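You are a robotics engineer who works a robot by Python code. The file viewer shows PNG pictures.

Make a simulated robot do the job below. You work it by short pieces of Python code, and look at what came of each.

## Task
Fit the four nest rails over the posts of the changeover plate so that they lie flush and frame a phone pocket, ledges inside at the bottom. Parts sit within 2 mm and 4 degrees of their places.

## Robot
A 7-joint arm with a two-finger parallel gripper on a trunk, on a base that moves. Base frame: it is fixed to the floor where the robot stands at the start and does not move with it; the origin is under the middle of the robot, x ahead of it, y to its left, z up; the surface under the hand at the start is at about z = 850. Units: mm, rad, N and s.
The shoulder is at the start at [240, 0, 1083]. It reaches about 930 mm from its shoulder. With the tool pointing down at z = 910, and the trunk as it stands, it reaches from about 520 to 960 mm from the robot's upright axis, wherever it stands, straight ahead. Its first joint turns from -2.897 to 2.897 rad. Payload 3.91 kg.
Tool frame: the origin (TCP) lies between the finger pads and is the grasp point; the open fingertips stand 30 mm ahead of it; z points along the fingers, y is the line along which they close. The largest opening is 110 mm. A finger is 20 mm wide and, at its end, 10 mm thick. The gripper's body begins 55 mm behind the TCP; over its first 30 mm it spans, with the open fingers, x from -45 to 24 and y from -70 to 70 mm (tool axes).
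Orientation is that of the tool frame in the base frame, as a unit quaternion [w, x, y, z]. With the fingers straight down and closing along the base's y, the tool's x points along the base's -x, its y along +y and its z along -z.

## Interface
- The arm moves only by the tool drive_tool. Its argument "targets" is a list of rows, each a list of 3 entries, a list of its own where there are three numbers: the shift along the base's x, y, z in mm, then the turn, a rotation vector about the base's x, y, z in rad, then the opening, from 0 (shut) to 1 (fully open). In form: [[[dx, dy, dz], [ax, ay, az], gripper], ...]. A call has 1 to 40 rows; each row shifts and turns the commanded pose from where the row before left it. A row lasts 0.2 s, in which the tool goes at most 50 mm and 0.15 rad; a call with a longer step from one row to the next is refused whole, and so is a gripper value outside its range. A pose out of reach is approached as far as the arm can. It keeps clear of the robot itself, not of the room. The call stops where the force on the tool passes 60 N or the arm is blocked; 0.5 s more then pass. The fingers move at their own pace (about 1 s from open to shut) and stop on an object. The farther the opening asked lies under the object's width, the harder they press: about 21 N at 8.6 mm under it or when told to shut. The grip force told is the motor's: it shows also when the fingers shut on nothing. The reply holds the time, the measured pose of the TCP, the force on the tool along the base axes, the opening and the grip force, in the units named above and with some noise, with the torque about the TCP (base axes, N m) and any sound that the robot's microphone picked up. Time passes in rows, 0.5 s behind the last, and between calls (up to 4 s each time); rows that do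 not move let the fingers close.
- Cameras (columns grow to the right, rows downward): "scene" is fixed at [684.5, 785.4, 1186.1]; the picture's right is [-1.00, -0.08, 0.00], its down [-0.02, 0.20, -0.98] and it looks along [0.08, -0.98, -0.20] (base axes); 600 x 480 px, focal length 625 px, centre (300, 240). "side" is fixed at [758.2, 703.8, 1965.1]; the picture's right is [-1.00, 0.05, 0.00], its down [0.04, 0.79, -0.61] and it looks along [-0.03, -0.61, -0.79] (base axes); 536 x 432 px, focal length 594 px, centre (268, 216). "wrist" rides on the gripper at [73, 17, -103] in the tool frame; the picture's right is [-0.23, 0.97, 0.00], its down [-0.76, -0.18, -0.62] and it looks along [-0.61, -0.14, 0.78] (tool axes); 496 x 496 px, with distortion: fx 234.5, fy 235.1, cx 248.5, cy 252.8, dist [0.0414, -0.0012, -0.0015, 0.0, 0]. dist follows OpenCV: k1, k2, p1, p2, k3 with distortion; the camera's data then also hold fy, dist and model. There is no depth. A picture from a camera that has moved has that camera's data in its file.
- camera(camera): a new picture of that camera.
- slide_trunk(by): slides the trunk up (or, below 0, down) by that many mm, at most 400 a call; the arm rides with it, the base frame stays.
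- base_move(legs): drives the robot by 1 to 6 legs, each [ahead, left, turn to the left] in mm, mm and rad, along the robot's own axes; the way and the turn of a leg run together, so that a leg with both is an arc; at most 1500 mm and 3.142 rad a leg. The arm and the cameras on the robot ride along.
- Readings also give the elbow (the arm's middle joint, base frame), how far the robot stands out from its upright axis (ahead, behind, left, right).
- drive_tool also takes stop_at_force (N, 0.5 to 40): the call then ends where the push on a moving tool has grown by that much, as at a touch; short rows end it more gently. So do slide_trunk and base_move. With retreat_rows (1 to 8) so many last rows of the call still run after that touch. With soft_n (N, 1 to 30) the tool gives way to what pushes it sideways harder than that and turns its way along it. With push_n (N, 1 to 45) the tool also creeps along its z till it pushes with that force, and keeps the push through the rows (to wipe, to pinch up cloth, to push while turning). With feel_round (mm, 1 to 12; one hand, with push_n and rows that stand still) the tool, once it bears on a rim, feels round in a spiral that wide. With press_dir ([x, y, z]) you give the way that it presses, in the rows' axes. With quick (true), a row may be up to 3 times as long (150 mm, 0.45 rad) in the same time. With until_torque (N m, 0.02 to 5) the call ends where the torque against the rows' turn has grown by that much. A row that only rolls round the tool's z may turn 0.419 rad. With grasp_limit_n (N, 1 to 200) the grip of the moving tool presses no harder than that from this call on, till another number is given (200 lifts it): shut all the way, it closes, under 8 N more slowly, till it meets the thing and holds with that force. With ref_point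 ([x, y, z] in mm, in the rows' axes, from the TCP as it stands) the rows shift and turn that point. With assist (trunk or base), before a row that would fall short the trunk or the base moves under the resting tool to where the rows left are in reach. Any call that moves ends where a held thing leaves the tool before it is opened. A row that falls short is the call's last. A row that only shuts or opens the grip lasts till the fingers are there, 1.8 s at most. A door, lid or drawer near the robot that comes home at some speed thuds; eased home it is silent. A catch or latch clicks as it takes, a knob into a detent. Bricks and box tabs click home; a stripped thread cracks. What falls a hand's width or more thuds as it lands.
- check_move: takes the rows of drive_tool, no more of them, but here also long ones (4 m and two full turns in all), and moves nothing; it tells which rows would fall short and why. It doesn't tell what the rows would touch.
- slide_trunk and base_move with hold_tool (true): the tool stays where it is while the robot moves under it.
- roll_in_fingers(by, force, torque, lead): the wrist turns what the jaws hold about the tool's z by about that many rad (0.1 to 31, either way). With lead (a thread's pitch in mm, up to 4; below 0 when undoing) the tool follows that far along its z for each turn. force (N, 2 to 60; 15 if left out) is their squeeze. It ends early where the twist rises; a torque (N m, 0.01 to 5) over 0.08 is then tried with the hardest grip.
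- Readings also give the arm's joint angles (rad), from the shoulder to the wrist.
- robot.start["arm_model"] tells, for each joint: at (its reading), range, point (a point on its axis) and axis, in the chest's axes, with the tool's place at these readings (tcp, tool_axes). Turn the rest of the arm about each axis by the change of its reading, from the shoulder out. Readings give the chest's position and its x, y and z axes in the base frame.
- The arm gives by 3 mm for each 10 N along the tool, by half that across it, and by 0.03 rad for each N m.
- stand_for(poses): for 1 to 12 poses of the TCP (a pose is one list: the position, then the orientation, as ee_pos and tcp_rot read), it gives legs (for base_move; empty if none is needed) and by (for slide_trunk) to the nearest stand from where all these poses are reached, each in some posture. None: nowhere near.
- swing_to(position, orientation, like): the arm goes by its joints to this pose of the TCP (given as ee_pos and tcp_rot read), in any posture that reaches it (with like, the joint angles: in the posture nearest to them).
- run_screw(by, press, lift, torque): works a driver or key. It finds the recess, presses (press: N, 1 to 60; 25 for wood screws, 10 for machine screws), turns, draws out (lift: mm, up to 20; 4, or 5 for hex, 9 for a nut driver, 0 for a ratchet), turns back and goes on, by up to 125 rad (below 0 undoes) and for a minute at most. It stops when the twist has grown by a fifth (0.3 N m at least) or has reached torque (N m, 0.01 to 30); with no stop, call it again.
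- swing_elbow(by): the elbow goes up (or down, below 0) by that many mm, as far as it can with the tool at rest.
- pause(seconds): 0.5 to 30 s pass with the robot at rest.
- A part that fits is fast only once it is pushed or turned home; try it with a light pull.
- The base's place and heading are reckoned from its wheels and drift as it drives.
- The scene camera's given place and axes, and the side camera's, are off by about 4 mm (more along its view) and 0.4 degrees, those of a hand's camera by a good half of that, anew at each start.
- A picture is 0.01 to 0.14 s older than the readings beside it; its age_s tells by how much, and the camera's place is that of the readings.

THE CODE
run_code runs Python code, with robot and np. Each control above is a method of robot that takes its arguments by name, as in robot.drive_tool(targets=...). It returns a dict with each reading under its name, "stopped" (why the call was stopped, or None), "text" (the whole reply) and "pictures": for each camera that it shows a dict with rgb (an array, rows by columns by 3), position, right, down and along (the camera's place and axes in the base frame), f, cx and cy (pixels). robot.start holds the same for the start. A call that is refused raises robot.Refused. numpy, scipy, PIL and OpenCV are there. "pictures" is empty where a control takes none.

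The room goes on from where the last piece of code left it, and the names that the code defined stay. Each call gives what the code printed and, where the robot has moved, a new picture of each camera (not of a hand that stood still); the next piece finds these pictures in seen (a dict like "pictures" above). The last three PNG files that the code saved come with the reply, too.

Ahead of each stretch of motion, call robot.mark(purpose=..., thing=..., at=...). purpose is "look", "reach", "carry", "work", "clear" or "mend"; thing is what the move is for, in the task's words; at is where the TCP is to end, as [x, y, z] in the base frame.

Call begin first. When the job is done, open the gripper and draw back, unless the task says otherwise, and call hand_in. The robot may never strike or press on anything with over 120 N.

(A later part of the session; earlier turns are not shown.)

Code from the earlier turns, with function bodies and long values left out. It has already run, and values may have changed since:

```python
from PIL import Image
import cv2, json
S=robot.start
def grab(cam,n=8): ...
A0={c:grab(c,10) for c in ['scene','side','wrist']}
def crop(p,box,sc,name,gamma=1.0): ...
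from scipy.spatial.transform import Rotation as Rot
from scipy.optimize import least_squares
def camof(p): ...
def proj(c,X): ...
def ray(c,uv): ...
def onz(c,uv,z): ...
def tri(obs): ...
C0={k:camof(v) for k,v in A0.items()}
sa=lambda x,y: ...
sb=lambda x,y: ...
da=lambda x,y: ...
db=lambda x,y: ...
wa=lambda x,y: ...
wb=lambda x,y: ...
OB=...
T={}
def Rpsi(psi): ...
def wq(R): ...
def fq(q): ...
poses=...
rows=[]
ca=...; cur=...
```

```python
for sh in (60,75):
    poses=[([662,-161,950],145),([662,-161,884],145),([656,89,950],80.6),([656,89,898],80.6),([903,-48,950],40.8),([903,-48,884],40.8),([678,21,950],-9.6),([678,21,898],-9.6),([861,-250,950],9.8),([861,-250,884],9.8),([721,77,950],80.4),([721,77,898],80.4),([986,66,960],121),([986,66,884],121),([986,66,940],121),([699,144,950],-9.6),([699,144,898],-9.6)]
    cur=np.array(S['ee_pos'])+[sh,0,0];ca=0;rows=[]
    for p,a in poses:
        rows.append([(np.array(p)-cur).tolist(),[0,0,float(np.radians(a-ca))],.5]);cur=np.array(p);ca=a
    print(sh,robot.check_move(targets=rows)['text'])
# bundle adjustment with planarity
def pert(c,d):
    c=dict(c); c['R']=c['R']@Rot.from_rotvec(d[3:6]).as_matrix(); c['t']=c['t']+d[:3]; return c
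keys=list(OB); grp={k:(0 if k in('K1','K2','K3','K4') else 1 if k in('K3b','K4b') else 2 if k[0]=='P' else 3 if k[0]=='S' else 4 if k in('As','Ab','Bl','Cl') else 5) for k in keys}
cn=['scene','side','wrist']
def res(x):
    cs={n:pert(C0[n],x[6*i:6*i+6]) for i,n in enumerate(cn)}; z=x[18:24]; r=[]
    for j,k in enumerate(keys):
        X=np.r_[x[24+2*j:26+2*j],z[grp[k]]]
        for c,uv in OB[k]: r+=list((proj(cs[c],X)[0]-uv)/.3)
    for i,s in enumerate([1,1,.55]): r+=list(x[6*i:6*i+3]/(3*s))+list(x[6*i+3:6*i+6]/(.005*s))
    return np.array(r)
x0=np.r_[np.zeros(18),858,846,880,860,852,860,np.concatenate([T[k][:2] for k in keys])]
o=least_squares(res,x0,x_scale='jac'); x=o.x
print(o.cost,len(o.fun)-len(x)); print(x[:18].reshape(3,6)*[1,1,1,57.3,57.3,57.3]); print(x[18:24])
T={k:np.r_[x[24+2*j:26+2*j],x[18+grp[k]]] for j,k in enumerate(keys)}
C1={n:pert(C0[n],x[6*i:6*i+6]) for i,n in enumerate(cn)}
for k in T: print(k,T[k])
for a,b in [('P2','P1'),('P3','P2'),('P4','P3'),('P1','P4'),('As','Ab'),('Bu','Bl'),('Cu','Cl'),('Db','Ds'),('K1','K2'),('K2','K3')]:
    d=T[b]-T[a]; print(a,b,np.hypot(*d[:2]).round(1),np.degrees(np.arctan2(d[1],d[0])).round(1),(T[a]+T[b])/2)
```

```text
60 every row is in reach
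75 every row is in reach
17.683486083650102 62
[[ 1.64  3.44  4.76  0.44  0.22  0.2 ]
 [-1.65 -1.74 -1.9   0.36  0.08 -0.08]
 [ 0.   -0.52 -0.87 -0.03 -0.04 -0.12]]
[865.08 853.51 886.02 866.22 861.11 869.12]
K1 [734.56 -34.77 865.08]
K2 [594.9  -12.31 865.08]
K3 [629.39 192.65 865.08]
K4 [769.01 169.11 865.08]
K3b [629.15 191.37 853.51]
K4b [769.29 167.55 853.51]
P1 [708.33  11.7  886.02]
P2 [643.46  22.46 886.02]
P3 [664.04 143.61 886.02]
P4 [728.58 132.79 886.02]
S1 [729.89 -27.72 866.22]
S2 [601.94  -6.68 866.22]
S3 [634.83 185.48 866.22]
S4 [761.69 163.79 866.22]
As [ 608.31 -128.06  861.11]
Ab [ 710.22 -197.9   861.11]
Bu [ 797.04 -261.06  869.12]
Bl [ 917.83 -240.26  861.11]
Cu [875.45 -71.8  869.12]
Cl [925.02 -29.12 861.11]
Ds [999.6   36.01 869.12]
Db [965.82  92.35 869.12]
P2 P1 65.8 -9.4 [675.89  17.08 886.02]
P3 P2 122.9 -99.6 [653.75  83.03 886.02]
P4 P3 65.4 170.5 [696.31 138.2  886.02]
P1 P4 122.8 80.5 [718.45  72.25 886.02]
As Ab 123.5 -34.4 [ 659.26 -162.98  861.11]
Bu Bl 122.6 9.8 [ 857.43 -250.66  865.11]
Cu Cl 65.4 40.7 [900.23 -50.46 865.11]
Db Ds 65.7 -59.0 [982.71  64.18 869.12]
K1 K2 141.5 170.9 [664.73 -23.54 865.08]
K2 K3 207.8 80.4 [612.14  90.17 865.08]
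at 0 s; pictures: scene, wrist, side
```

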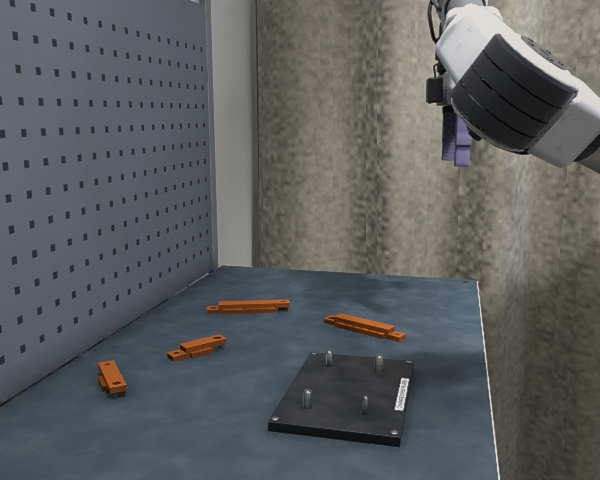

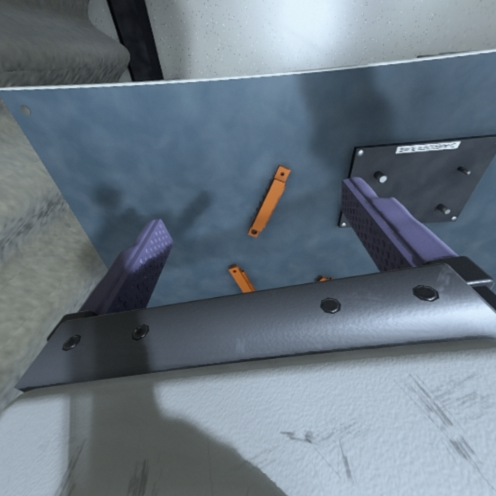

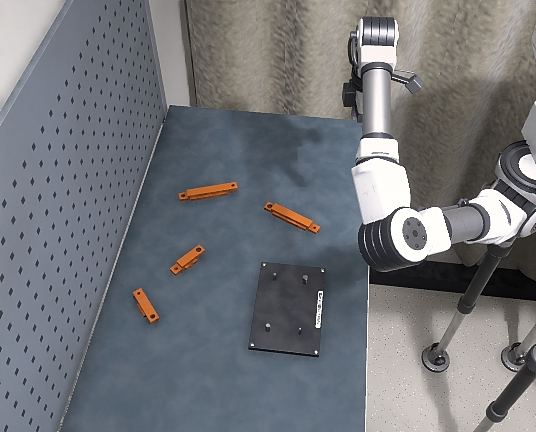

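```python
LOG=[]; last=S
def heading(R): v=-R.as_matrix()[:,0]; return np.degrees(np.arctan2(v[1],v[0]))
def show(r):
    global last
    last=r; LOG.append({k:v for k,v in r.items() if k!='pictures'})
    print(r['text'])
def rows_path(p0,R0,pts,dpsi,g,vmax=42,wmax=.13,rot_span=(0,1),Rend=None,nmin=2,smooth=25):
    # flowing path through way points with eased speed; the turn is spread along the way
    P_=np.array([p0]+list(pts),float); seg=np.linalg.norm(np.diff(P_,axis=0),axis=1); s=np.r_[0,np.cumsum(seg)]; L=max(s[-1],1e-6)
    ss=np.linspace(0,L,401); Q=np.stack([np.interp(ss,s,P_[:,i]) for i in range(3)],1)
    if len(pts)>1:
        k=int(smooth/L*400)
        if k>0:
            Qp=np.vstack([2*Q[0]-Q[k:0:-1],Q,2*Q[-1]-Q[-2:-k-2:-1]]); w=np.ones(2*k+1)/(2*k+1)
            Q=np.stack([np.convolve(Qp[:,i],w,'valid') for i in range(3)],1)
    resid=np.zeros(3) if Rend is None else (Rend*(Rot.from_euler('z',dpsi,degrees=True)*R0).inv()).as_rotvec()
    for n in range(nmin,41):
        t=(np.arange(n)+.5)/n; v=np.minimum(1,np.minimum(t,1-t)/.18+.1); u=np.r_[0,np.cumsum(v)]/v.sum()
        X=np.stack([np.interp(u*400,np.arange(401),Q[:,i]) for i in range(3)],1)
        a=np.clip((u-rot_span[0])/(rot_span[1]-rot_span[0]),0,1)
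        Rs=[Rot.from_rotvec(resid*b)*Rot.from_euler('z',dpsi*b,degrees=True) for b in a]
        dR=np.array([(Rs[i+1]*Rs[i].inv()).as_rotvec() for i in range(n)]); dX=np.diff(X,axis=0)
        if np.linalg.norm(dX,axis=1).max()<=vmax and np.linalg.norm(dR,axis=1).max()<=wmax: break
    return [[dX[i].tolist(),dR[i].tolist(),float(g)] for i in range(n)]
VIEWS={}
def view(name,n=12):
    q=grab('wrist',n); q['state']={k:v for k,v in last.items() if k!='pictures'}; VIEWS[name]=q; return q
A0['wrist']['state']={k:v for k,v in S.items() if k!='pictures'}; VIEWS['start']=A0['wrist']
robot.mark(purpose='reach',thing='first long nest rail',at=[659,-163,940])
r=robot.base_move(legs=[[65,0,0]]); show(r)
view('base')
p0=np.array(r['ee_pos']);R0=fq(r['tcp_rot'])
rows=rows_path(p0,R0,[[659.3,-163,985],[659.3,-163,940]],145.6-heading(R0),.42,Rend=Rpsi(145.6),wmax=.14)
print(len(rows),robot.check_move(targets=rows)['text'])
r=robot.drive_tool(targets=rows); show(r)
q=view('preA'); crop(q,(0,0,496,330),3,'a.png')
```

```text
t: 1.3
ee_pos: [595.6, -164.4, 1148.0]
tcp_rot: [0.0, -0.001, 1.0, 0.001]
force: [0.2, -0.1, -1.0]
ft_torque: [0.04, 0.01, 0.04]
grip_width: 109.8
finger_force: 0.2
joint angles: [-0.6, 1.876, 0.955, 2.066, 0.976, 1.92, 1.47]
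elbow: [600.4, 168.8, 1210.1]
trunk travel left (down, up): [-598.0, 84.0]
robot x, y, heading: [67.2, 4.9, 0.0]
stands out: [613.0, 340.0, 340.0, 340.0]
chest position: [205.3, 0.6, 1083.2]
chest axes: [[1.0, 0.0027, -0.0006], [-0.0027, 1.0, 0.0], [0.0006, 0.0, 1.0]]
22 every row is in reach
t: 6.1
ee_pos: [659.2, -163.5, 937.5]
tcp_rot: [-0.002, 0.955, -0.296, -0.001]
force: [0.6, -0.7, -0.5]
ft_torque: [0.0, -0.01, 0.03]
grip_width: 46.2
finger_force: 0.1
joint angles: [-0.674, 1.864, 1.548, 2.183, 1.318, 1.428, -0.89]
elbow: [597.5, 188.3, 1189.3]
joints allow a turn about the tool's z of: [3.84, -2.094]
trunk travel left (down, up): [-598.0, 84.0]
robot x, y, heading: [67.6, 4.9, 0.0]
stands out: [668.0, 340.0, 340.0, 340.0]
chest position: [205.2, 0.6, 1083.4]
chest axes: [[1.0, 0.0027, -0.0001], [-0.0027, 1.0, 0.0], [0.0001, 0.0, 1.0]]
at 6 s; pictures: scene, wrist, side, a.png
```

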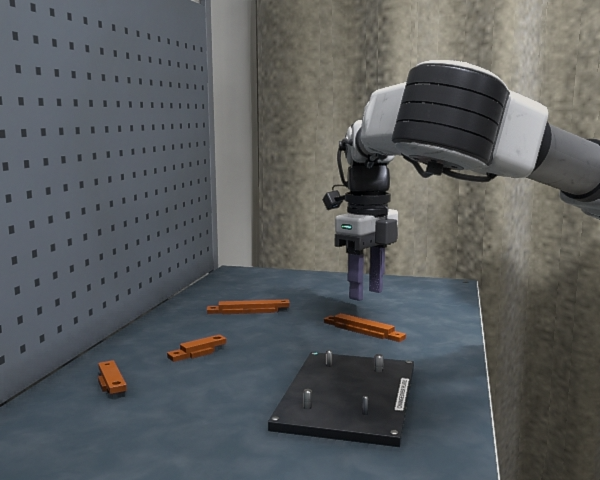

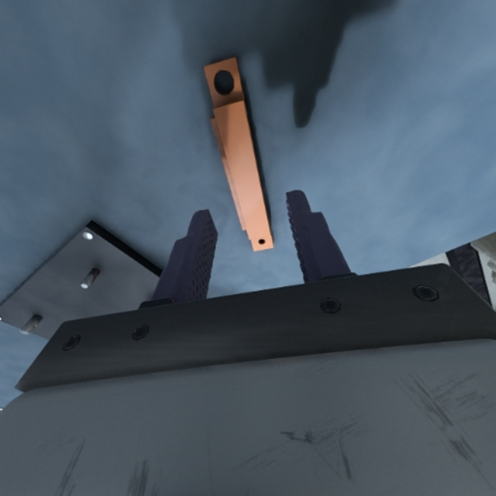

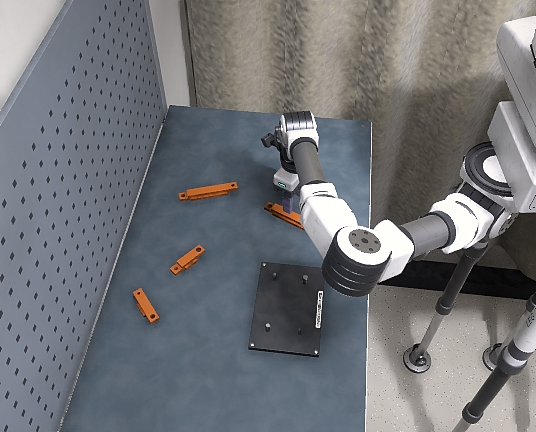

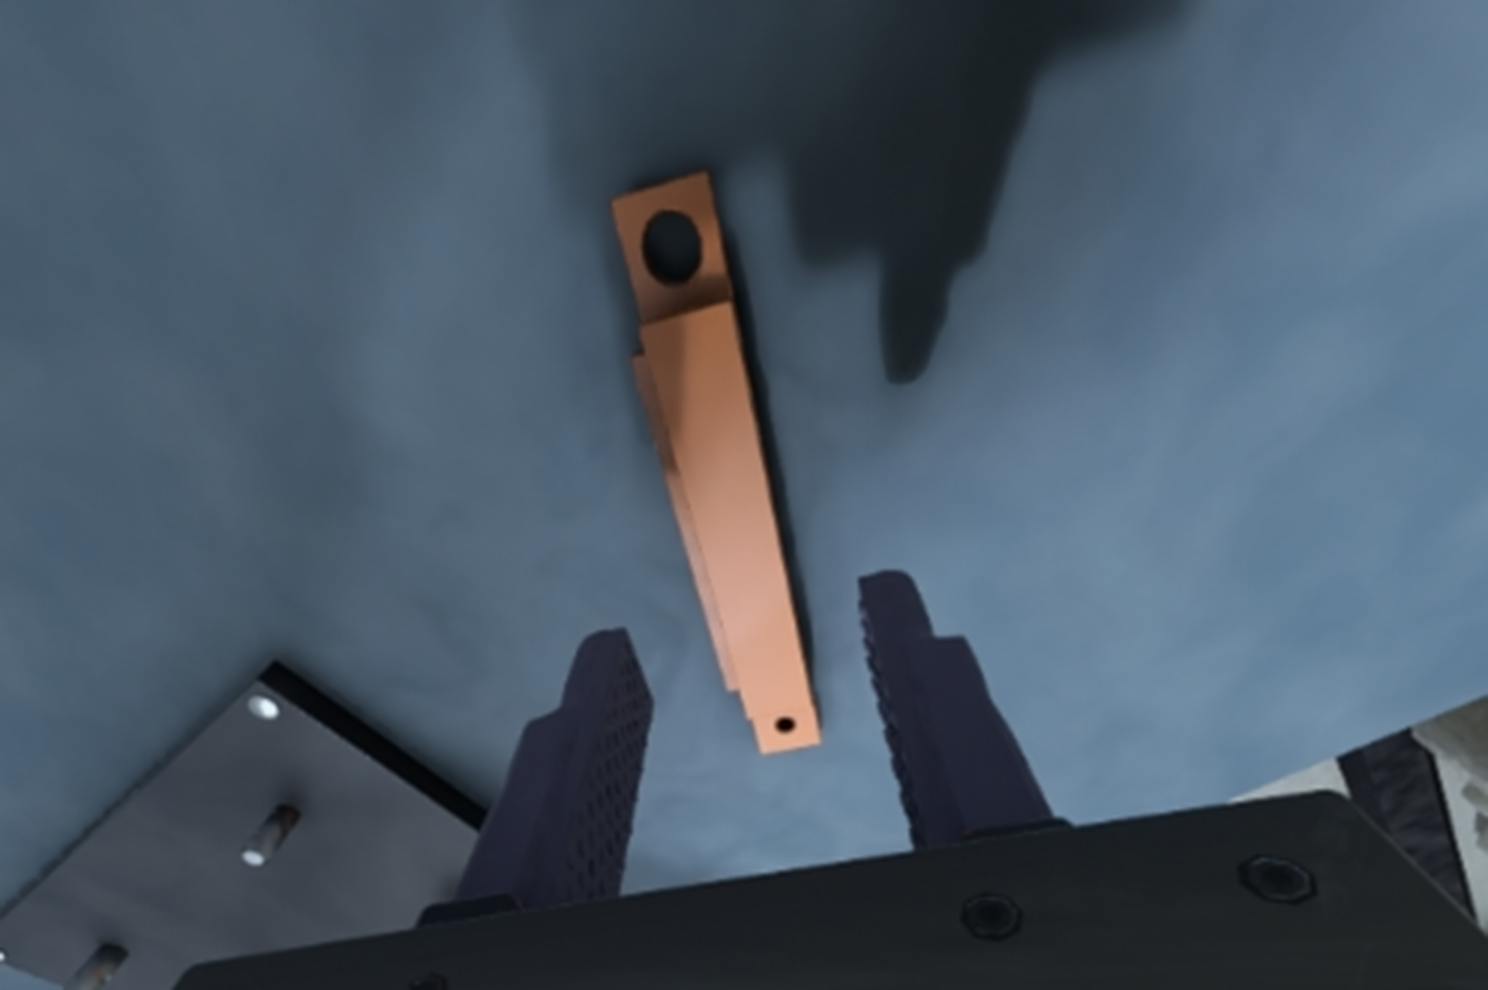

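```python
for k,v in VIEWS.items():
    c=camof(v); st=v['state']; R=fq(st['tcp_rot']).as_matrix()
    print(k,c['t'],R.T@(c['t']-st['ee_pos']),(R.T@c['R']).T.round(4).tolist())
A1={c:grab(c,6) for c in ['scene','side']}
crop(VIEWS['preA'],(180,45,340,265),6,'a.png',.7)
crop(VIEWS['base'],(200,80,496,300),4,'b.png',.8)
crop(VIEWS['preA'],(0,205,230,345),6,'c.png',.7)
```

```text
start [ 456.4 -149.3 1251.1] [  73.5    17.6  -101.36] [[-0.227, 0.9739, 0.0021], [-0.7613, -0.1761, -0.624], [-0.6074, -0.1432, 0.7814]]
base [ 522.1 -148.9 1249.9] [  73.47   15.85 -101.87] [[-0.2274, 0.9738, 0.0008], [-0.761, -0.1772, -0.6241], [-0.6076, -0.1426, 0.7813]]
preA [ 707.7 -219.3 1041.8] [  71.23   18.25 -104.58] [[-0.227, 0.9739, 0.0008], [-0.7617, -0.177, -0.6233], [-0.6069, -0.1421, 0.782]]
at 6 s; pictures: a.png, b.png, c.png
```

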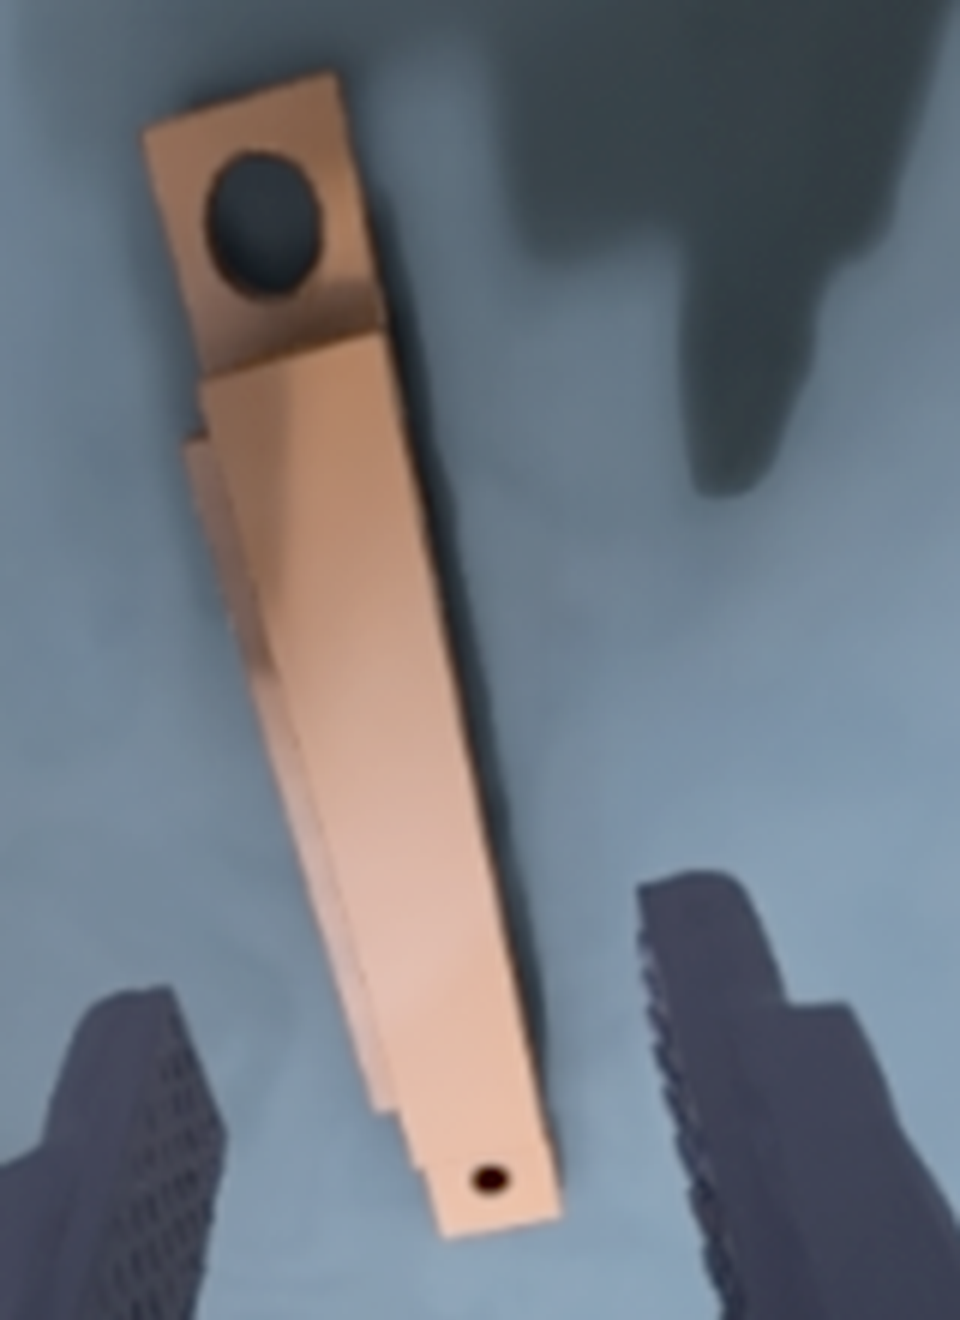

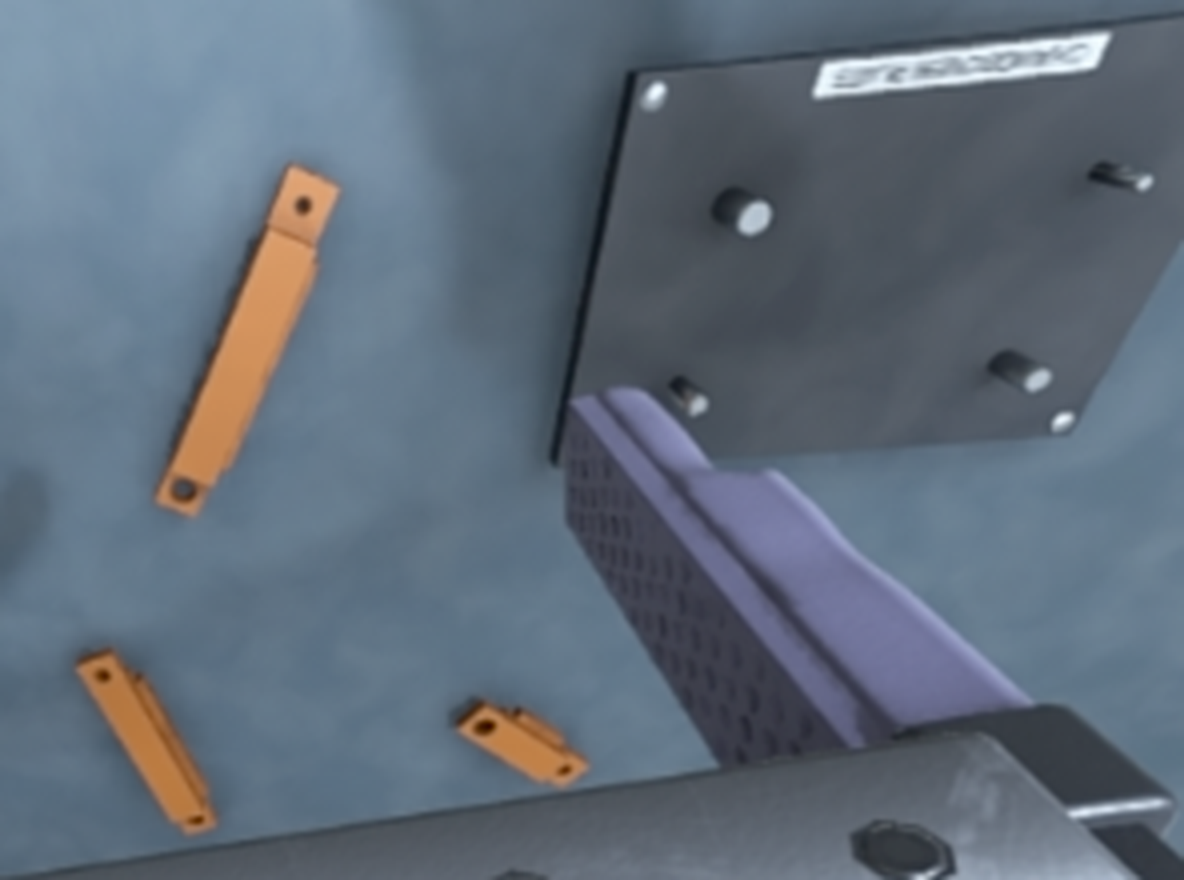

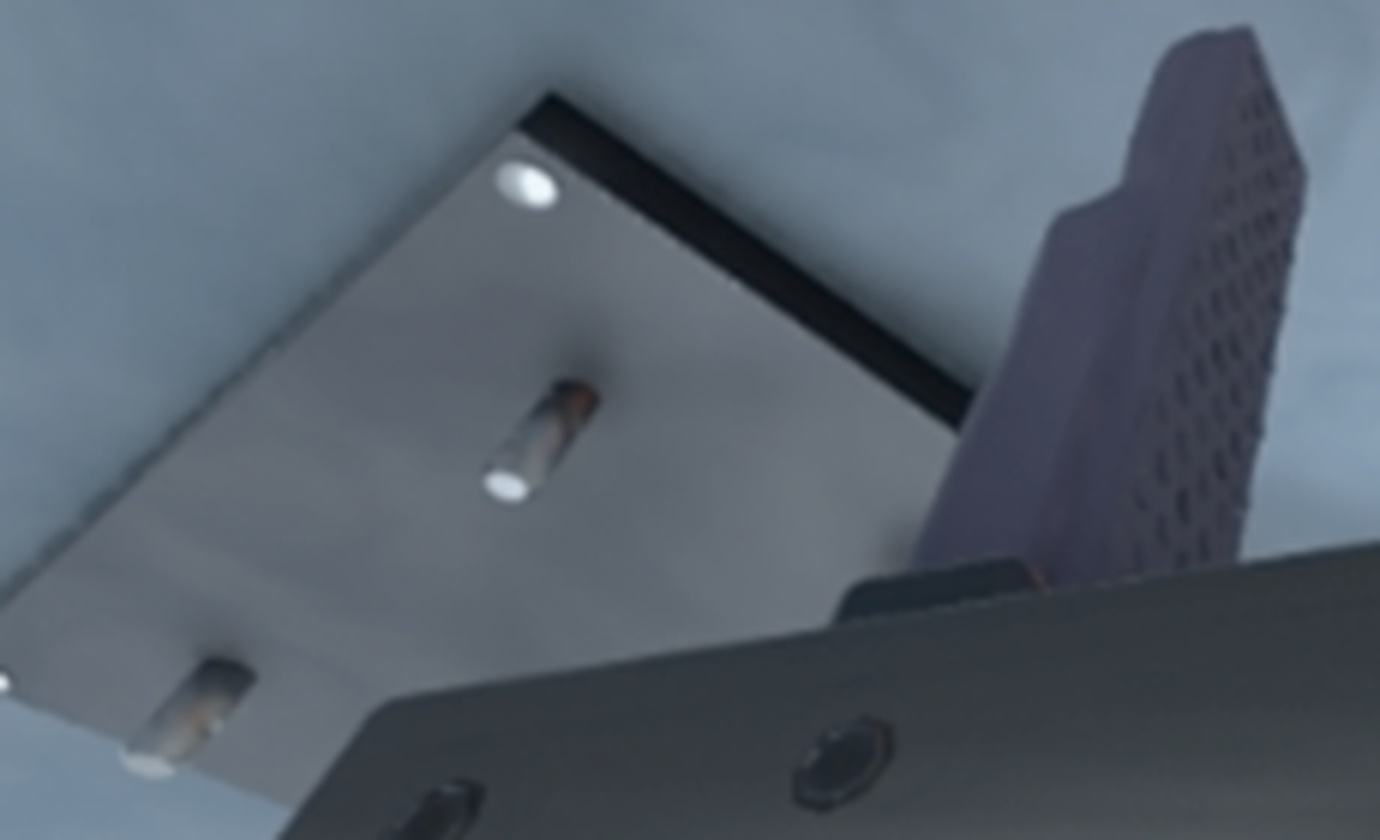

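```python
from scipy import ndimage as ndi
Rtc=np.array([[-0.2271,0.9739,0.0],[-0.7613,-0.1775,-0.6237],[-0.6074,-0.1417,0.7817]]).T
u_,s_,vt_=np.linalg.svd(Rtc); Rtc=u_@vt_; ttc=np.array([73.,17.,-102.8])
def toolpose(p):
    c=camof(p); R=c['R']@Rtc.T; return c['t']-R@ttc, Rot.from_matrix(R)
PR=dict(zt=853.,th=12.,px=686.1,py=77.6,pa=-9.55,pw=141.5,pl=207.8,pox=-4.,poy=0.,Ls=65.5,Ll=122.9,W=22.,H=16.,hl=8.,hu=8.,e=11.,b=11.5,lw=5.,lh=6.,lg=17.,ph=21.,ch=1.,cz=1.5,
        r1=3.7,r2=6.,r3=2.7,r4=5.,h1=4.4,h2=6.8,h3=3.3,h4=5.6)
RAIL=dict(A=('Ll',(3,0),(2,0)),C=('Ls',(2,1),(1,0)),B=('Ll',(1,1),(4,0)),D=('Ls',(4,1),(3,1)))
for k,v in dict(A=(659.3,-163,-34.4),B=(857.4,-250.7,9.8),C=(900.2,-50.5,40.7),D=(982.7,64.2,-59.)).items():
    PR[k+'x'],PR[k+'y'],PR[k+'a']=v; PR[k+'z']=0.;PR[k+'p']=0.;PR[k+'r']=0.
for i,n in enumerate(cn):
    for j in range(6): PR[f'{n}{j}']=x[6*i+j]*(1 if j<3 else 57.3)
for j in range(3): PR[f'odo{j}']=0.
def getcam(P,V):
    c=V.setdefault('c0',camof(V)) if 'c0' not in V else V['c0']; n=V['kind']; d=np.array([P[f'{n}{j}'] for j in range(6)]); d[3:]/=57.3
    c=dict(c)
    if n=='wrist':
        Rt=c['R']@Rtc.T; c['t']=c['t']+Rt@d[:3]; c['R']=c['R']@Rot.from_rotvec(d[3:]).as_matrix()
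        c['fx']=c['fx']*(1+P.get('wf',0)/100); c['fy']=c['fy']*(1+P.get('wf',0)/100); c['cx']+=P.get('wcx',0); c['cy']+=P.get('wcy',0)
        if V.get('odo'):
            Rz=Rot.from_euler('z',P['odo2'],degrees=True).as_matrix(); c['R']=Rz@c['R']; c['t']=Rz@c['t']+[P['odo0'],P['odo1'],0]
        return c
    return pert(c,d)
def railpose(P,k,pre=None):
    pre=pre or k
    return Rot.from_euler('ZYX',[P[pre+'a'],P[pre+'p'],P[pre+'r']],degrees=True).as_matrix(),np.array([P[pre+'x'],P[pre+'y'],P['zt']+P[pre+'z']])
def platepose(P): return Rot.from_euler('z',P['pa'],degrees=True).as_matrix(),np.array([P['px'],P['py'],P['zt']+P['th']])
def postloc(P,i): return np.array([{1:1,2:-1,3:-1,4:1}[i]*P['Ls']/2,{1:-1,2:-1,3:1,4:1}[i]*P['Ll']/2,0])
def seg(a,b,n,m=.12):
    a=np.array(a,float);b=np.array(b,float); m=min(m,1.2/n); t=np.linspace(m,1-m,n)[:,None]; d=(b-a)/np.linalg.norm(b-a); return a+t*(b-a),np.tile(d,(n,1))
def circ(c,r,n):
    t=np.arange(n)*2*np.pi/n; return np.array(c)+r*np.stack([np.cos(t),np.sin(t),0*t],1),np.stack([-np.sin(t),np.cos(t),0*t],1)
def railgeo(P,k):
    Ln,(i1,u1),(i2,u2)=RAIL[k]; L=P[Ln]/2; w=P['W']/2; H=P['H']; xe=L+P['e']; xb=L-P['b']; xl=L-P['lg']; hl=P['hl'];hu=P['hu']; nl=30 if Ln=='Ll' else 16
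    def end(u): return [(xb,0),(xb,hu),(xe,hu),(xe,H)] if u else [(xe,0),(xe,hl),(xb,hl),(xb,H)]
    prof=end(u2)+[(-a,b) for a,b in end(u1)[::-1]]; E=[]; N=len(prof)
    nr=[]
    for i in range(N):
        d=np.subtract(prof[(i+1)%N],prof[i]); d=d/np.linalg.norm(d); nr.append(np.array([d[1],0,-d[0]]))
    for i in range(N):
        a,b=prof[i],prof[(i+1)%N]; n=nl if i in(3,7) else (8 if i in (1,5) else 2)
        for s in(1,-1): E.append((*seg((a[0],s*w,a[1]),(b[0],s*w,b[1]),n,.12 if n>2 else .35),nr[i],(0,s,0),'r'))
        E.append((*seg((a[0],-w,a[1]),(a[0],w,a[1]),8),nr[i],nr[i-1],'r'))
    y=w+P['lw']; lh=P['lh']
    for z,nz in((0,-1),(lh,1)):
        E.append((*seg((-xl,y,z),(xl,y,z),nl//2),(0,1,0),(0,0,nz),'l'))
        for s in(1,-1): E.append((*seg((s*xl,w,z),(s*xl,y,z),2,.35),(s,0,0),(0,0,nz),'l'))
    for s,i,u in((-1,i1,u1),(1,i2,u2)): E.append((*circ((s*L,0,H if u else hl),P[f'h{i}'],24),(0,0,1),(0,0,-1),'h'))
    bx=[((-xb,-w,0),(xb,w,H)),((-xl,w,0),(xl,y,lh)),((-xe,-w,hu if u1 else 0),(-xb,w,H if u1 else hl)),((xb,-w,hu if u2 else 0),(xe,w,H if u2 else hl))]
    return E,bx
def plategeo(P,cl):
    a=P['pw']/2;b=P['pl']/2;o=np.array([P['pox'],P['poy'],0]);th=P['th'];E=[]
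    cs=[(a,-b),(a,b),(-a,b),(-a,-b)];ns=[(1,0,0),(0,1,0),(-1,0,0),(0,-1,0)]
    for i in range(4):
        for z,nz in((0,1),(-th,-1)): E.append((*seg(o+[*cs[i],z],o+[*cs[(i+1)%4],z],30),ns[i],(0,0,nz),'pt' if nz>0 else 'pb'))
    for i in(1,2,3,4):
        c=postloc(P,i); r=P[f'r{i}']; E.append((*circ(c+[0,0,P['ph']],r-P['ch'],20),(0,0,1),(0,0,-1),f't{i}'))
        d=(cl-c)[:2]; D=np.linalg.norm(d); a0=np.arctan2(d[1],d[0]); da=np.arccos(min(r/D,1))
        for s in(1,-1):
            q=c+r*np.array([np.cos(a0+s*da),np.sin(a0+s*da),0]); E.append((*seg(q,q+[0,0,P['ph']-3],6),(0,0,1),(0,0,-1),f's{i}'))
        t=a0+np.linspace(-1,1,7)*da*.85; E.append((c+r*np.stack([np.cos(t),np.sin(t),0*t],1),np.stack([-np.sin(t),np.cos(t),0*t],1),(0,0,1),(0,0,-1),f'f{i}'))
    return E,[(o+[-a,-b,-th],o+[a,b,0])]
def objgeo(P,ob,c):
    if ob=='P': R,t=platepose(P); cl=R.T@(c['t']-t); E,bx=plategeo(P,cl)
    else: R,t=railpose(P,ob[0],ob); cl=R.T@(c['t']-t); E,bx=railgeo(P,ob[0])
    return R,t,cl,E,bx
def hits(X,cl,bx,m=-.05):
    out=np.zeros(len(X),bool); d=cl-X; d=np.where(abs(d)<1e-9,1e-9,d)
    for lo,hi in bx:
        t1=(np.array(lo)-m-X)/d;t2=(np.array(hi)+m-X)/d; tn=np.minimum(t1,t2).max(1);tf=np.maximum(t1,t2).min(1); out|=(tf>np.maximum(tn,0))&(tn<1)
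    return out
def handmask(V,c,Xw,uv):
    if V['kind']!='wrist': return np.zeros(len(Xw),bool)
    t,R=toolpose(V); R=R.as_matrix(); g=V['state']['grip_width']/2; g=V.get('g',g)
    bx=[((-10,g,-60),(10,g+10,30)),((-10,-g-10,-60),(10,-g,30)),((-10,g,-60),(10,g+15,3)),((-10,-g-15,-60),(10,-g,3))]
    return hits((Xw-t)@R,R.T@(c['t']-t),bx,V.get('fm',2.5))|(uv[:,1]>324-(uv[:,0]-60)*.1555-9)|((uv[:,0]>440)&(uv[:,1]>250))
def samples(P,V,ob):
    c=getcam(P,V); R,t,cl,E,bx=objgeo(P,ob,c)
    X=np.vstack([e[0] for e in E]);D=np.vstack([e[1] for e in E]); tag=np.concatenate([[e[4]]*len(e[0]) for e in E])
    n1=np.vstack([np.tile(e[2],(len(e[0]),1)) for e in E]);n2=np.vstack([np.tile(e[3],(len(e[0]),1)) for e in E])
    f1=((cl-X)*n1).sum(1)>0;f2=((cl-X)*n2).sum(1)>0
    Xw=X@R.T+t; uv=proj(c,Xw); tg=proj(c,Xw+.05*D@R.T)-uv; tg/=np.linalg.norm(tg,axis=1,keepdims=True)+1e-12; nn=np.stack([tg[:,1],-tg[:,0]],1)
    h,w=V['rgb'].shape[:2]
    vis=(f1|f2)&~hits(X,cl,bx)&~handmask(V,c,Xw,uv)&(uv[:,0]>5)&(uv[:,1]>5)&(uv[:,0]<w-5)&(uv[:,1]<h-5)&(((Xw-c['t'])@c['R'])[:,2]>20)
    for o2 in V.get('occ',[]):
        if o2!=ob:
            R2,t2,cl2,E2,bx2=objgeo(P,o2,c); vis&=~hits((Xw-t2)@R2,cl2,bx2,V.get('om',1.0))
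    return dict(uv=uv,nn=nn,vis=vis,sil=f1^f2,tag=tag)
def measure(P,V,ob,rng=2.5):
    s=samples(P,V,ob); im=V['f32']; tag=s['tag']
    use=s['vis']&(s['sil']|(tag=='pt'))
    if 'tags' in V and ob=='P': use&=np.array([any(t.startswith(a) for a in V['tags']) for t in tag])
    idx=np.where(use)[0]; ts=np.arange(-rng-1,rng+1.01,.1); pts=s['uv'][idx,None]+ts[None,:,None]*s['nn'][idx,None]
    if 'spl' not in V: V['spl']=[ndi.spline_filter(im[...,k]) for k in range(3)]
    pr=np.stack([ndi.map_coordinates(V['spl'][k],[pts[...,1]-.5,pts[...,0]-.5],order=3,prefilter=False,mode='nearest') for k in range(3)],-1)
    g=ndi.gaussian_filter1d(pr,4,axis=1,order=1)*10
    G=np.linalg.norm(g,axis=2)
    if ob!='P':
        Gc=abs(g[...,0]-g[...,2]); ish=(tag[idx]=='h')[:,None]; G=np.where(ish,abs(g[...,0]),Gc)
    out=[];I=[];Nn=[]
    for j,i in enumerate(idx):
        k=10+np.argmax(G[j,10:-10]*np.exp(-.5*(ts[10:-10]/(1.5*rng))**2))
        while 0<k<len(ts)-1 and G[j,k+1]>G[j,k]: k+=1
        while 0<k<len(ts)-1 and G[j,k-1]>G[j,k]: k-=1
        if k<=9 or k>=len(ts)-10 or G[j,k]<5: continue
        a,b,c_=G[j,k-1:k+2]; d=ts[k]+.1*.5*(a-c_)/(a-2*b+c_-1e-9)
        out.append(s['uv'][i]+d*s['nn'][i]);I.append(i);Nn.append(s['nn'][i])
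    I=np.array(I,int); wt=np.array([{'s':.5,'f':.4}.get(t[0],1.)*(.3 if t=='pb' else .6 if t=='pt' else 1) for t in tag[I]])
    return dict(I=I,m=np.array(out).reshape(-1,2),n=np.array(Nn).reshape(-1,2),w=wt*V.get('w',1),tag=tag[I])
def resid(P,V,ob,M):
    c=getcam(P,V); R,t,cl,E,bx=objgeo(P,ob,c); X=np.vstack([e[0] for e in E])[M['I']]
    return ((proj(c,X@R.T+t)-M['m'])*M['n']).sum(1)
def fit(P,pairs,free,prior={},rngs=(3,2,1.5),verb=True,extra=None):
    P=dict(P)
    for rng in rngs:
        Ms=[measure(P,V,ob,rng) for V,ob in pairs]
        def f(x):
            Q=dict(P);Q.update(zip(free,x)); r=np.concatenate([resid(Q,V,ob,M)/.3 for (V,ob),M in zip(pairs,Ms) if len(M['I'])]); w=np.concatenate([M['w'] for M in Ms])
            r=np.sign(r)*np.sqrt(np.log1p(r*r))*w*.6
            return np.r_[r,[(Q[k]-m)/s for k,(m,s) in prior.items() if k in free],extra(Q) if extra else []]
        x0=np.array([P[k] for k in free]); o=least_squares(lambda d:f(x0+d-1),np.ones(len(free)),diff_step=1e-4,max_nfev=12,x_scale='jac'); P.update(zip(free,x0+o.x-1))
    sd=np.sqrt(np.diag(np.linalg.pinv(o.jac.T@o.jac)))
    if verb:
        print(', '.join(f'{k}={P[k]:.2f}±{s:.2f}' for k,s in zip(free,sd)))
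        print([(V.get('name'),ob,len(M['I']),round(float(np.median(abs(resid(P,V,ob,M)))),2)) for (V,ob),M in zip(pairs,Ms) if len(M['I'])])
    return P
def overlay(P,V,obs,box,sc,name,gamma=.75):
    crop(V,box,sc,name,gamma); im=np.array(Image.open(name))
    for ob in obs:
        s=samples(P,V,ob)
        for u in s['uv'][s['vis']]: cv2.circle(im,(int(round((u[0]-box[0])*sc-.5)),int(round((u[1]-box[1])*sc-.5))),2,(0,255,0),-1)
    Image.fromarray(im).save(name)
for n in cn: A0[n]['kind']=n; A0[n]['name']=n
for k,v in VIEWS.items(): v['kind']='wrist'; v['name']=k
VIEWS['start']['odo']=True
A0['scene']['tags']=['p'];A0['side']['tags']=['p','t'];A0['scene']['w']=.6;A0['side']['w']=.6
def view(name,n=12):
    q=grab('wrist',n); q['state']={k:v for k,v in last.items() if k!='pictures'}; q['kind']='wrist';q['name']=name; VIEWS[name]=q
    t,R=toolpose(q); print(name,'tool',t,'heading',round(heading(R),2),'z axis',R.as_matrix()[:2,2]*1000); return q
overlay(PR,VIEWS['preA'],'AP',(0,45,340,345),4,'a.png')
overlay(PR,VIEWS['base'],'ABCP',(200,80,496,300),4,'b.png')
c=getcam(PR,VIEWS['preA']); print(onz(c,[(180+264/6,45+225/6),(180+490/6,45+1180/6)],861))
print(toolpose(VIEWS['preA'])[0])
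```

```text
[[ 712.29 -199.73  861.  ]
 [ 609.92 -129.15  861.  ]]
[ 657.13 -163.53  939.24]
at 6 s; pictures: a.png, b.png
```

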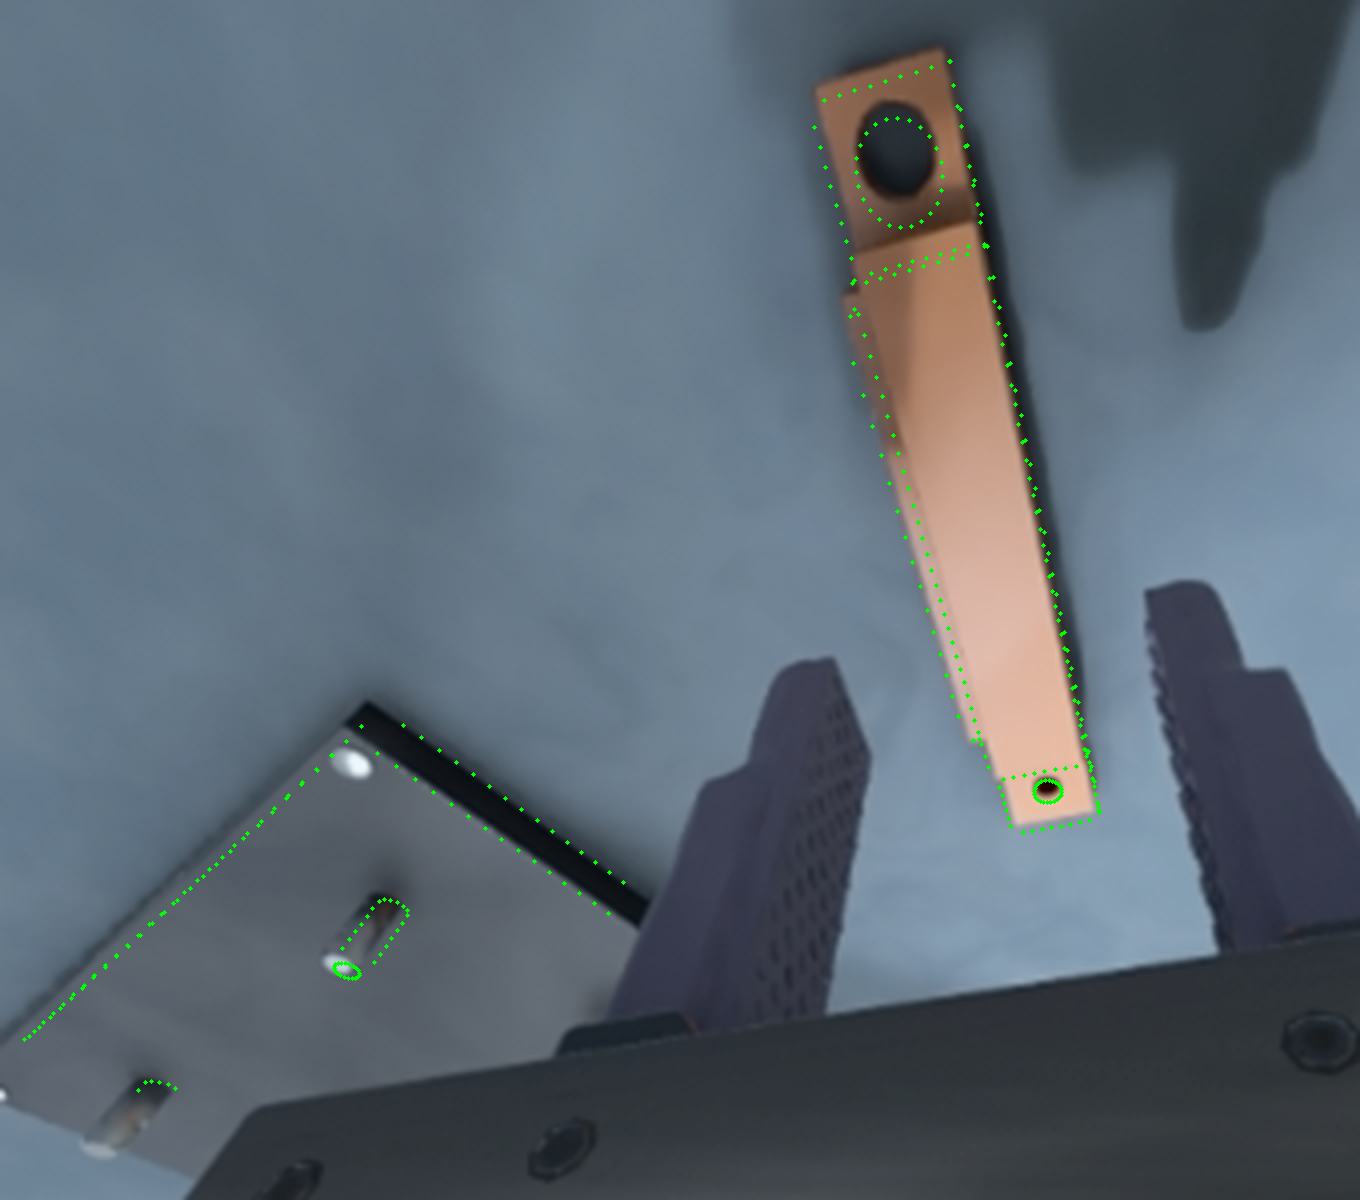

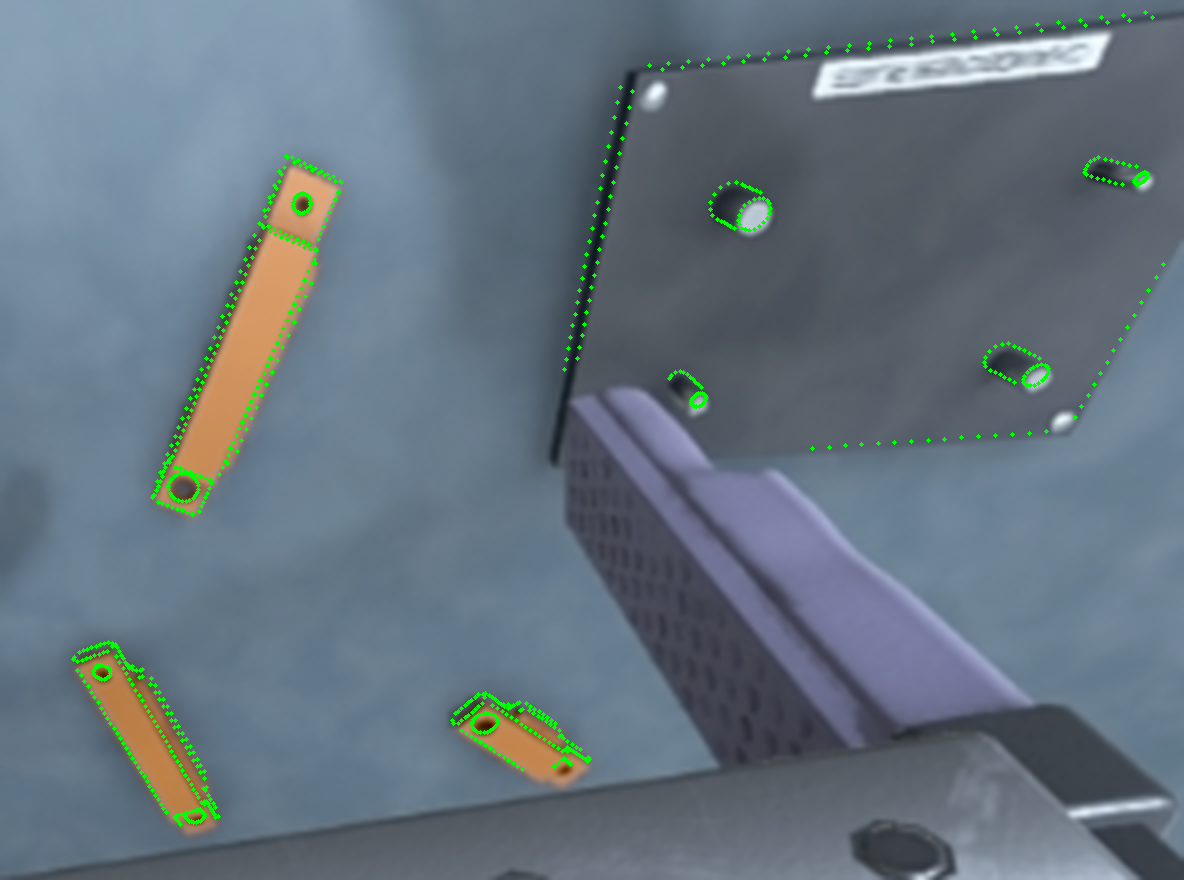

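```python
import time
PR.update(W=20.5,e=10.3,b=10.8,h1=4.1,h2=6.1,h3=3.1,h4=5.1,r1=3.7,r2=5.6,r3=2.7,r4=4.7,ch=.6,fz=30.,fw=10.,fg=0.,wcx=0.,wcy=0.,wf=0.)
FO=[('base',(1,1),(342.6,180.1)),('base',(-1,1),(342,210.5)),('preA',(1,1),(286.3,192.5)),('preA',(1,-1),(208.7,209.2)),('preA',(-1,-1),(217.8,234.5))]
def fing(Q):
    r=[]
    for n,(sx,sy),uv in FO:
        V=VIEWS[n]; t,R=V.setdefault('tp',None) or toolpose(V); V['tp']=(t,R)
        X=t+R.apply([sx*Q['fw'],sy*(V['state']['grip_width']/2+Q['fg']),Q['fz']]); r+=list((proj(getcam(Q,V),X)[0]-uv)/.6)
    return np.array(r)
print(fing(PR)*.6)
prior={}
for n,s in zip(cn,[1,1,.55]):
    for j in range(6): prior[f'{n}{j}']=(0,(3.5 if j<3 else .3)*s)
prior.update(odo0=(0,1.5),odo1=(0,1.5),odo2=(0,.15),fz=(30,.7),fw=(10,.5),fg=(0,.4),wcx=(0,.5),wcy=(0,.5),wf=(0,.3),lh=(6,2),lw=(5,2),hu=(8,.5),hl=(8,.5),ch=(.7,.5))
camv=[f'{n}{j}' for n in cn for j in range(6)]+['odo0','odo1','odo2','fz','fw','fg']
posv=['zt','px','py','pa']+[k+s for k in 'ABCD' for s in 'xya']
dimv='th pw pl pox poy Ls Ll W H hl hu e b lw lh lg ph ch r1 r2 r3 r4 h1 h2 h3 h4'.split()
pairs=[(A0[n],o) for n in('scene','side') for o in 'ABCDP']+[(VIEWS['start'],o) for o in 'ABP']+[(VIEWS['base'],o) for o in 'ABCP']+[(VIEWS['preA'],o) for o in 'AP']
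t0=time.time()
P1=fit(PR,pairs,camv+posv,prior,rngs=(5,3),extra=fing); print(time.time()-t0)
```

```text
[-4.47 -0.44 -4.25 -0.54 -3.04 -0.73  1.62 -1.76  2.09 -1.2 ]
scene0=0.72±1.85, scene1=3.50±1.16, scene2=4.36±1.41, scene3=0.30±0.06, scene4=0.08±0.11, scene5=0.22±0.05, side0=-2.23±2.48, side1=-3.29±1.74, side2=-0.18±2.36, side3=0.22±0.10, side4=-0.01±0.10, side5=-0.04±0.11, wrist0=-2.04±0.37, wrist1=-0.73±0.23, wrist2=2.83±0.73, wrist3=0.19±0.07, wrist4=-0.13±0.06, wrist5=-0.22±0.08, odo0=0.37±0.16, odo1=0.71±0.59, odo2=-0.07±0.05, fz=29.78±0.65, fw=9.67±0.17, fg=0.72±0.18, zt=849.83±0.81, px=687.58±0.44, py=76.84±0.24, pa=-9.62±0.12, Ax=660.63±0.14, Ay=-163.53±0.13, Aa=-34.50±0.12, Bx=859.56±0.38, By=-251.48±0.49, Ba=9.76±0.22, Cx=902.08±0.43, Cy=-51.48±0.60, Ca=41.08±0.43, Dx=984.67±0.62, Dy=63.44±0.83, Da=-59.33±0.36
[('scene', 'A', 136, 0.27), ('scene', 'B', 144, 0.24), ('scene', 'C', 117, 0.18), ('scene', 'D', 114, 0.17), ('scene', 'P', 177, 0.67), ('side', 'A', 152, 0.16), ('side', 'B', 144, 0.17), ('side', 'C', 119, 0.21), ('side', 'D', 116, 0.23), ('side', 'P', 229, 0.35), ('start', 'A', 169, 0.41), ('start', 'B', 69, 0.4), ('start', 'P', 208, 0.23), ('base', 'A', 172, 0.28), ('base', 'B', 109, 0.24), ('base', 'C', 76, 0.38), ('base', 'P', 245, 0.27), ('preA', 'A', 145, 0.3), ('preA', 'P', 124, 0.23)]
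10.622263431549072
at 6 s; pictures: none, as the robot has not moved
```

```python
t0=time.time()
P1=fit(P1,pairs,camv+posv+dimv,prior,rngs=(2,1.3),extra=fing); print(time.time()-t0); print(fing(P1)*.6)
overlay(P1,VIEWS['preA'],'AP',(0,45,340,345),4,'a.png')
overlay(P1,VIEWS['base'],'ABCP',(200,80,496,300),4,'b.png')
overlay(P1,A0['scene'],'ABCDP',(85,285,425,455),4,'c.png')
```

```text
scene0=2.08±1.81, scene1=4.62±1.50, scene2=4.11±1.33, scene3=0.38±0.05, scene4=0.13±0.11, scene5=0.21±0.05, side0=-2.30±2.42, side1=-0.71±1.96, side2=-1.33±2.48, side3=0.35±0.10, side4=-0.03±0.10, side5=-0.02±0.11, wrist0=-1.43±0.40, wrist1=-0.89±0.25, wrist2=2.38±0.74, wrist3=0.09±0.07, wrist4=-0.10±0.07, wrist5=-0.17±0.08, odo0=0.29±0.16, odo1=0.18±0.54, odo2=-0.03±0.04, fz=29.79±0.65, fw=9.72±0.17, fg=0.82±0.18, zt=851.32±0.86, px=687.94±0.46, py=77.21±0.42, pa=-9.64±0.11, Ax=660.85±0.14, Ay=-163.57±0.14, Aa=-34.49±0.11, Bx=859.85±0.43, By=-251.59±0.48, Ba=9.75±0.20, Cx=902.46±0.52, Cy=-51.14±0.59, Ca=41.28±0.40, Dx=985.12±0.72, Dy=63.90±0.85, Da=-59.26±0.31, th=10.87±0.26, pw=142.32±0.35, pl=208.48±0.45, pox=-4.11±0.17, poy=-0.18±0.24, Ls=65.80±0.18, Ll=123.62±0.23, W=19.73±0.11, H=15.30±0.21, hl=7.22±0.20, hu=8.29±0.35, e=9.85±0.10, b=10.44±0.22, lw=4.70±0.14, lh=7.94±0.57, lg=16.77±0.26, ph=21.03±0.26, ch=0.87±0.16, r1=3.68±0.18, r2=5.90±0.18, r3=2.79±0.17, r4=4.76±0.18, h1=3.77±0.17, h2=6.03±0.08, h3=2.87±0.08, h4=4.90±0.22
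[('scene', 'A', 126, 0.1), ('scene', 'B', 144, 0.14), ('scene', 'C', 119, 0.19), ('scene', 'D', 110, 0.17), ('scene', 'P', 151, 0.19), ('side', 'A', 153, 0.11), ('side', 'B', 142, 0.08), ('side', 'C', 120, 0.13), ('side', 'D', 116, 0.07), ('side', 'P', 223, 0.21), ('start', 'A', 168, 0.24), ('start', 'B', 69, 0.19), ('start', 'P', 211, 0.17), ('base', 'A', 147, 0.15), ('base', 'B', 113, 0.09), ('base', 'C', 75, 0.19), ('base', 'P', 215, 0.11), ('preA', 'A', 158, 0.15), ('preA', 'P', 128, 0.16)]
16.60162901878357
[-0.15  0.08 -0.27 -0.06 -0.32  0.08 -0.08 -0.1   0.46  0.23]
at 6 s; pictures: a.png, b.png, c.png
```

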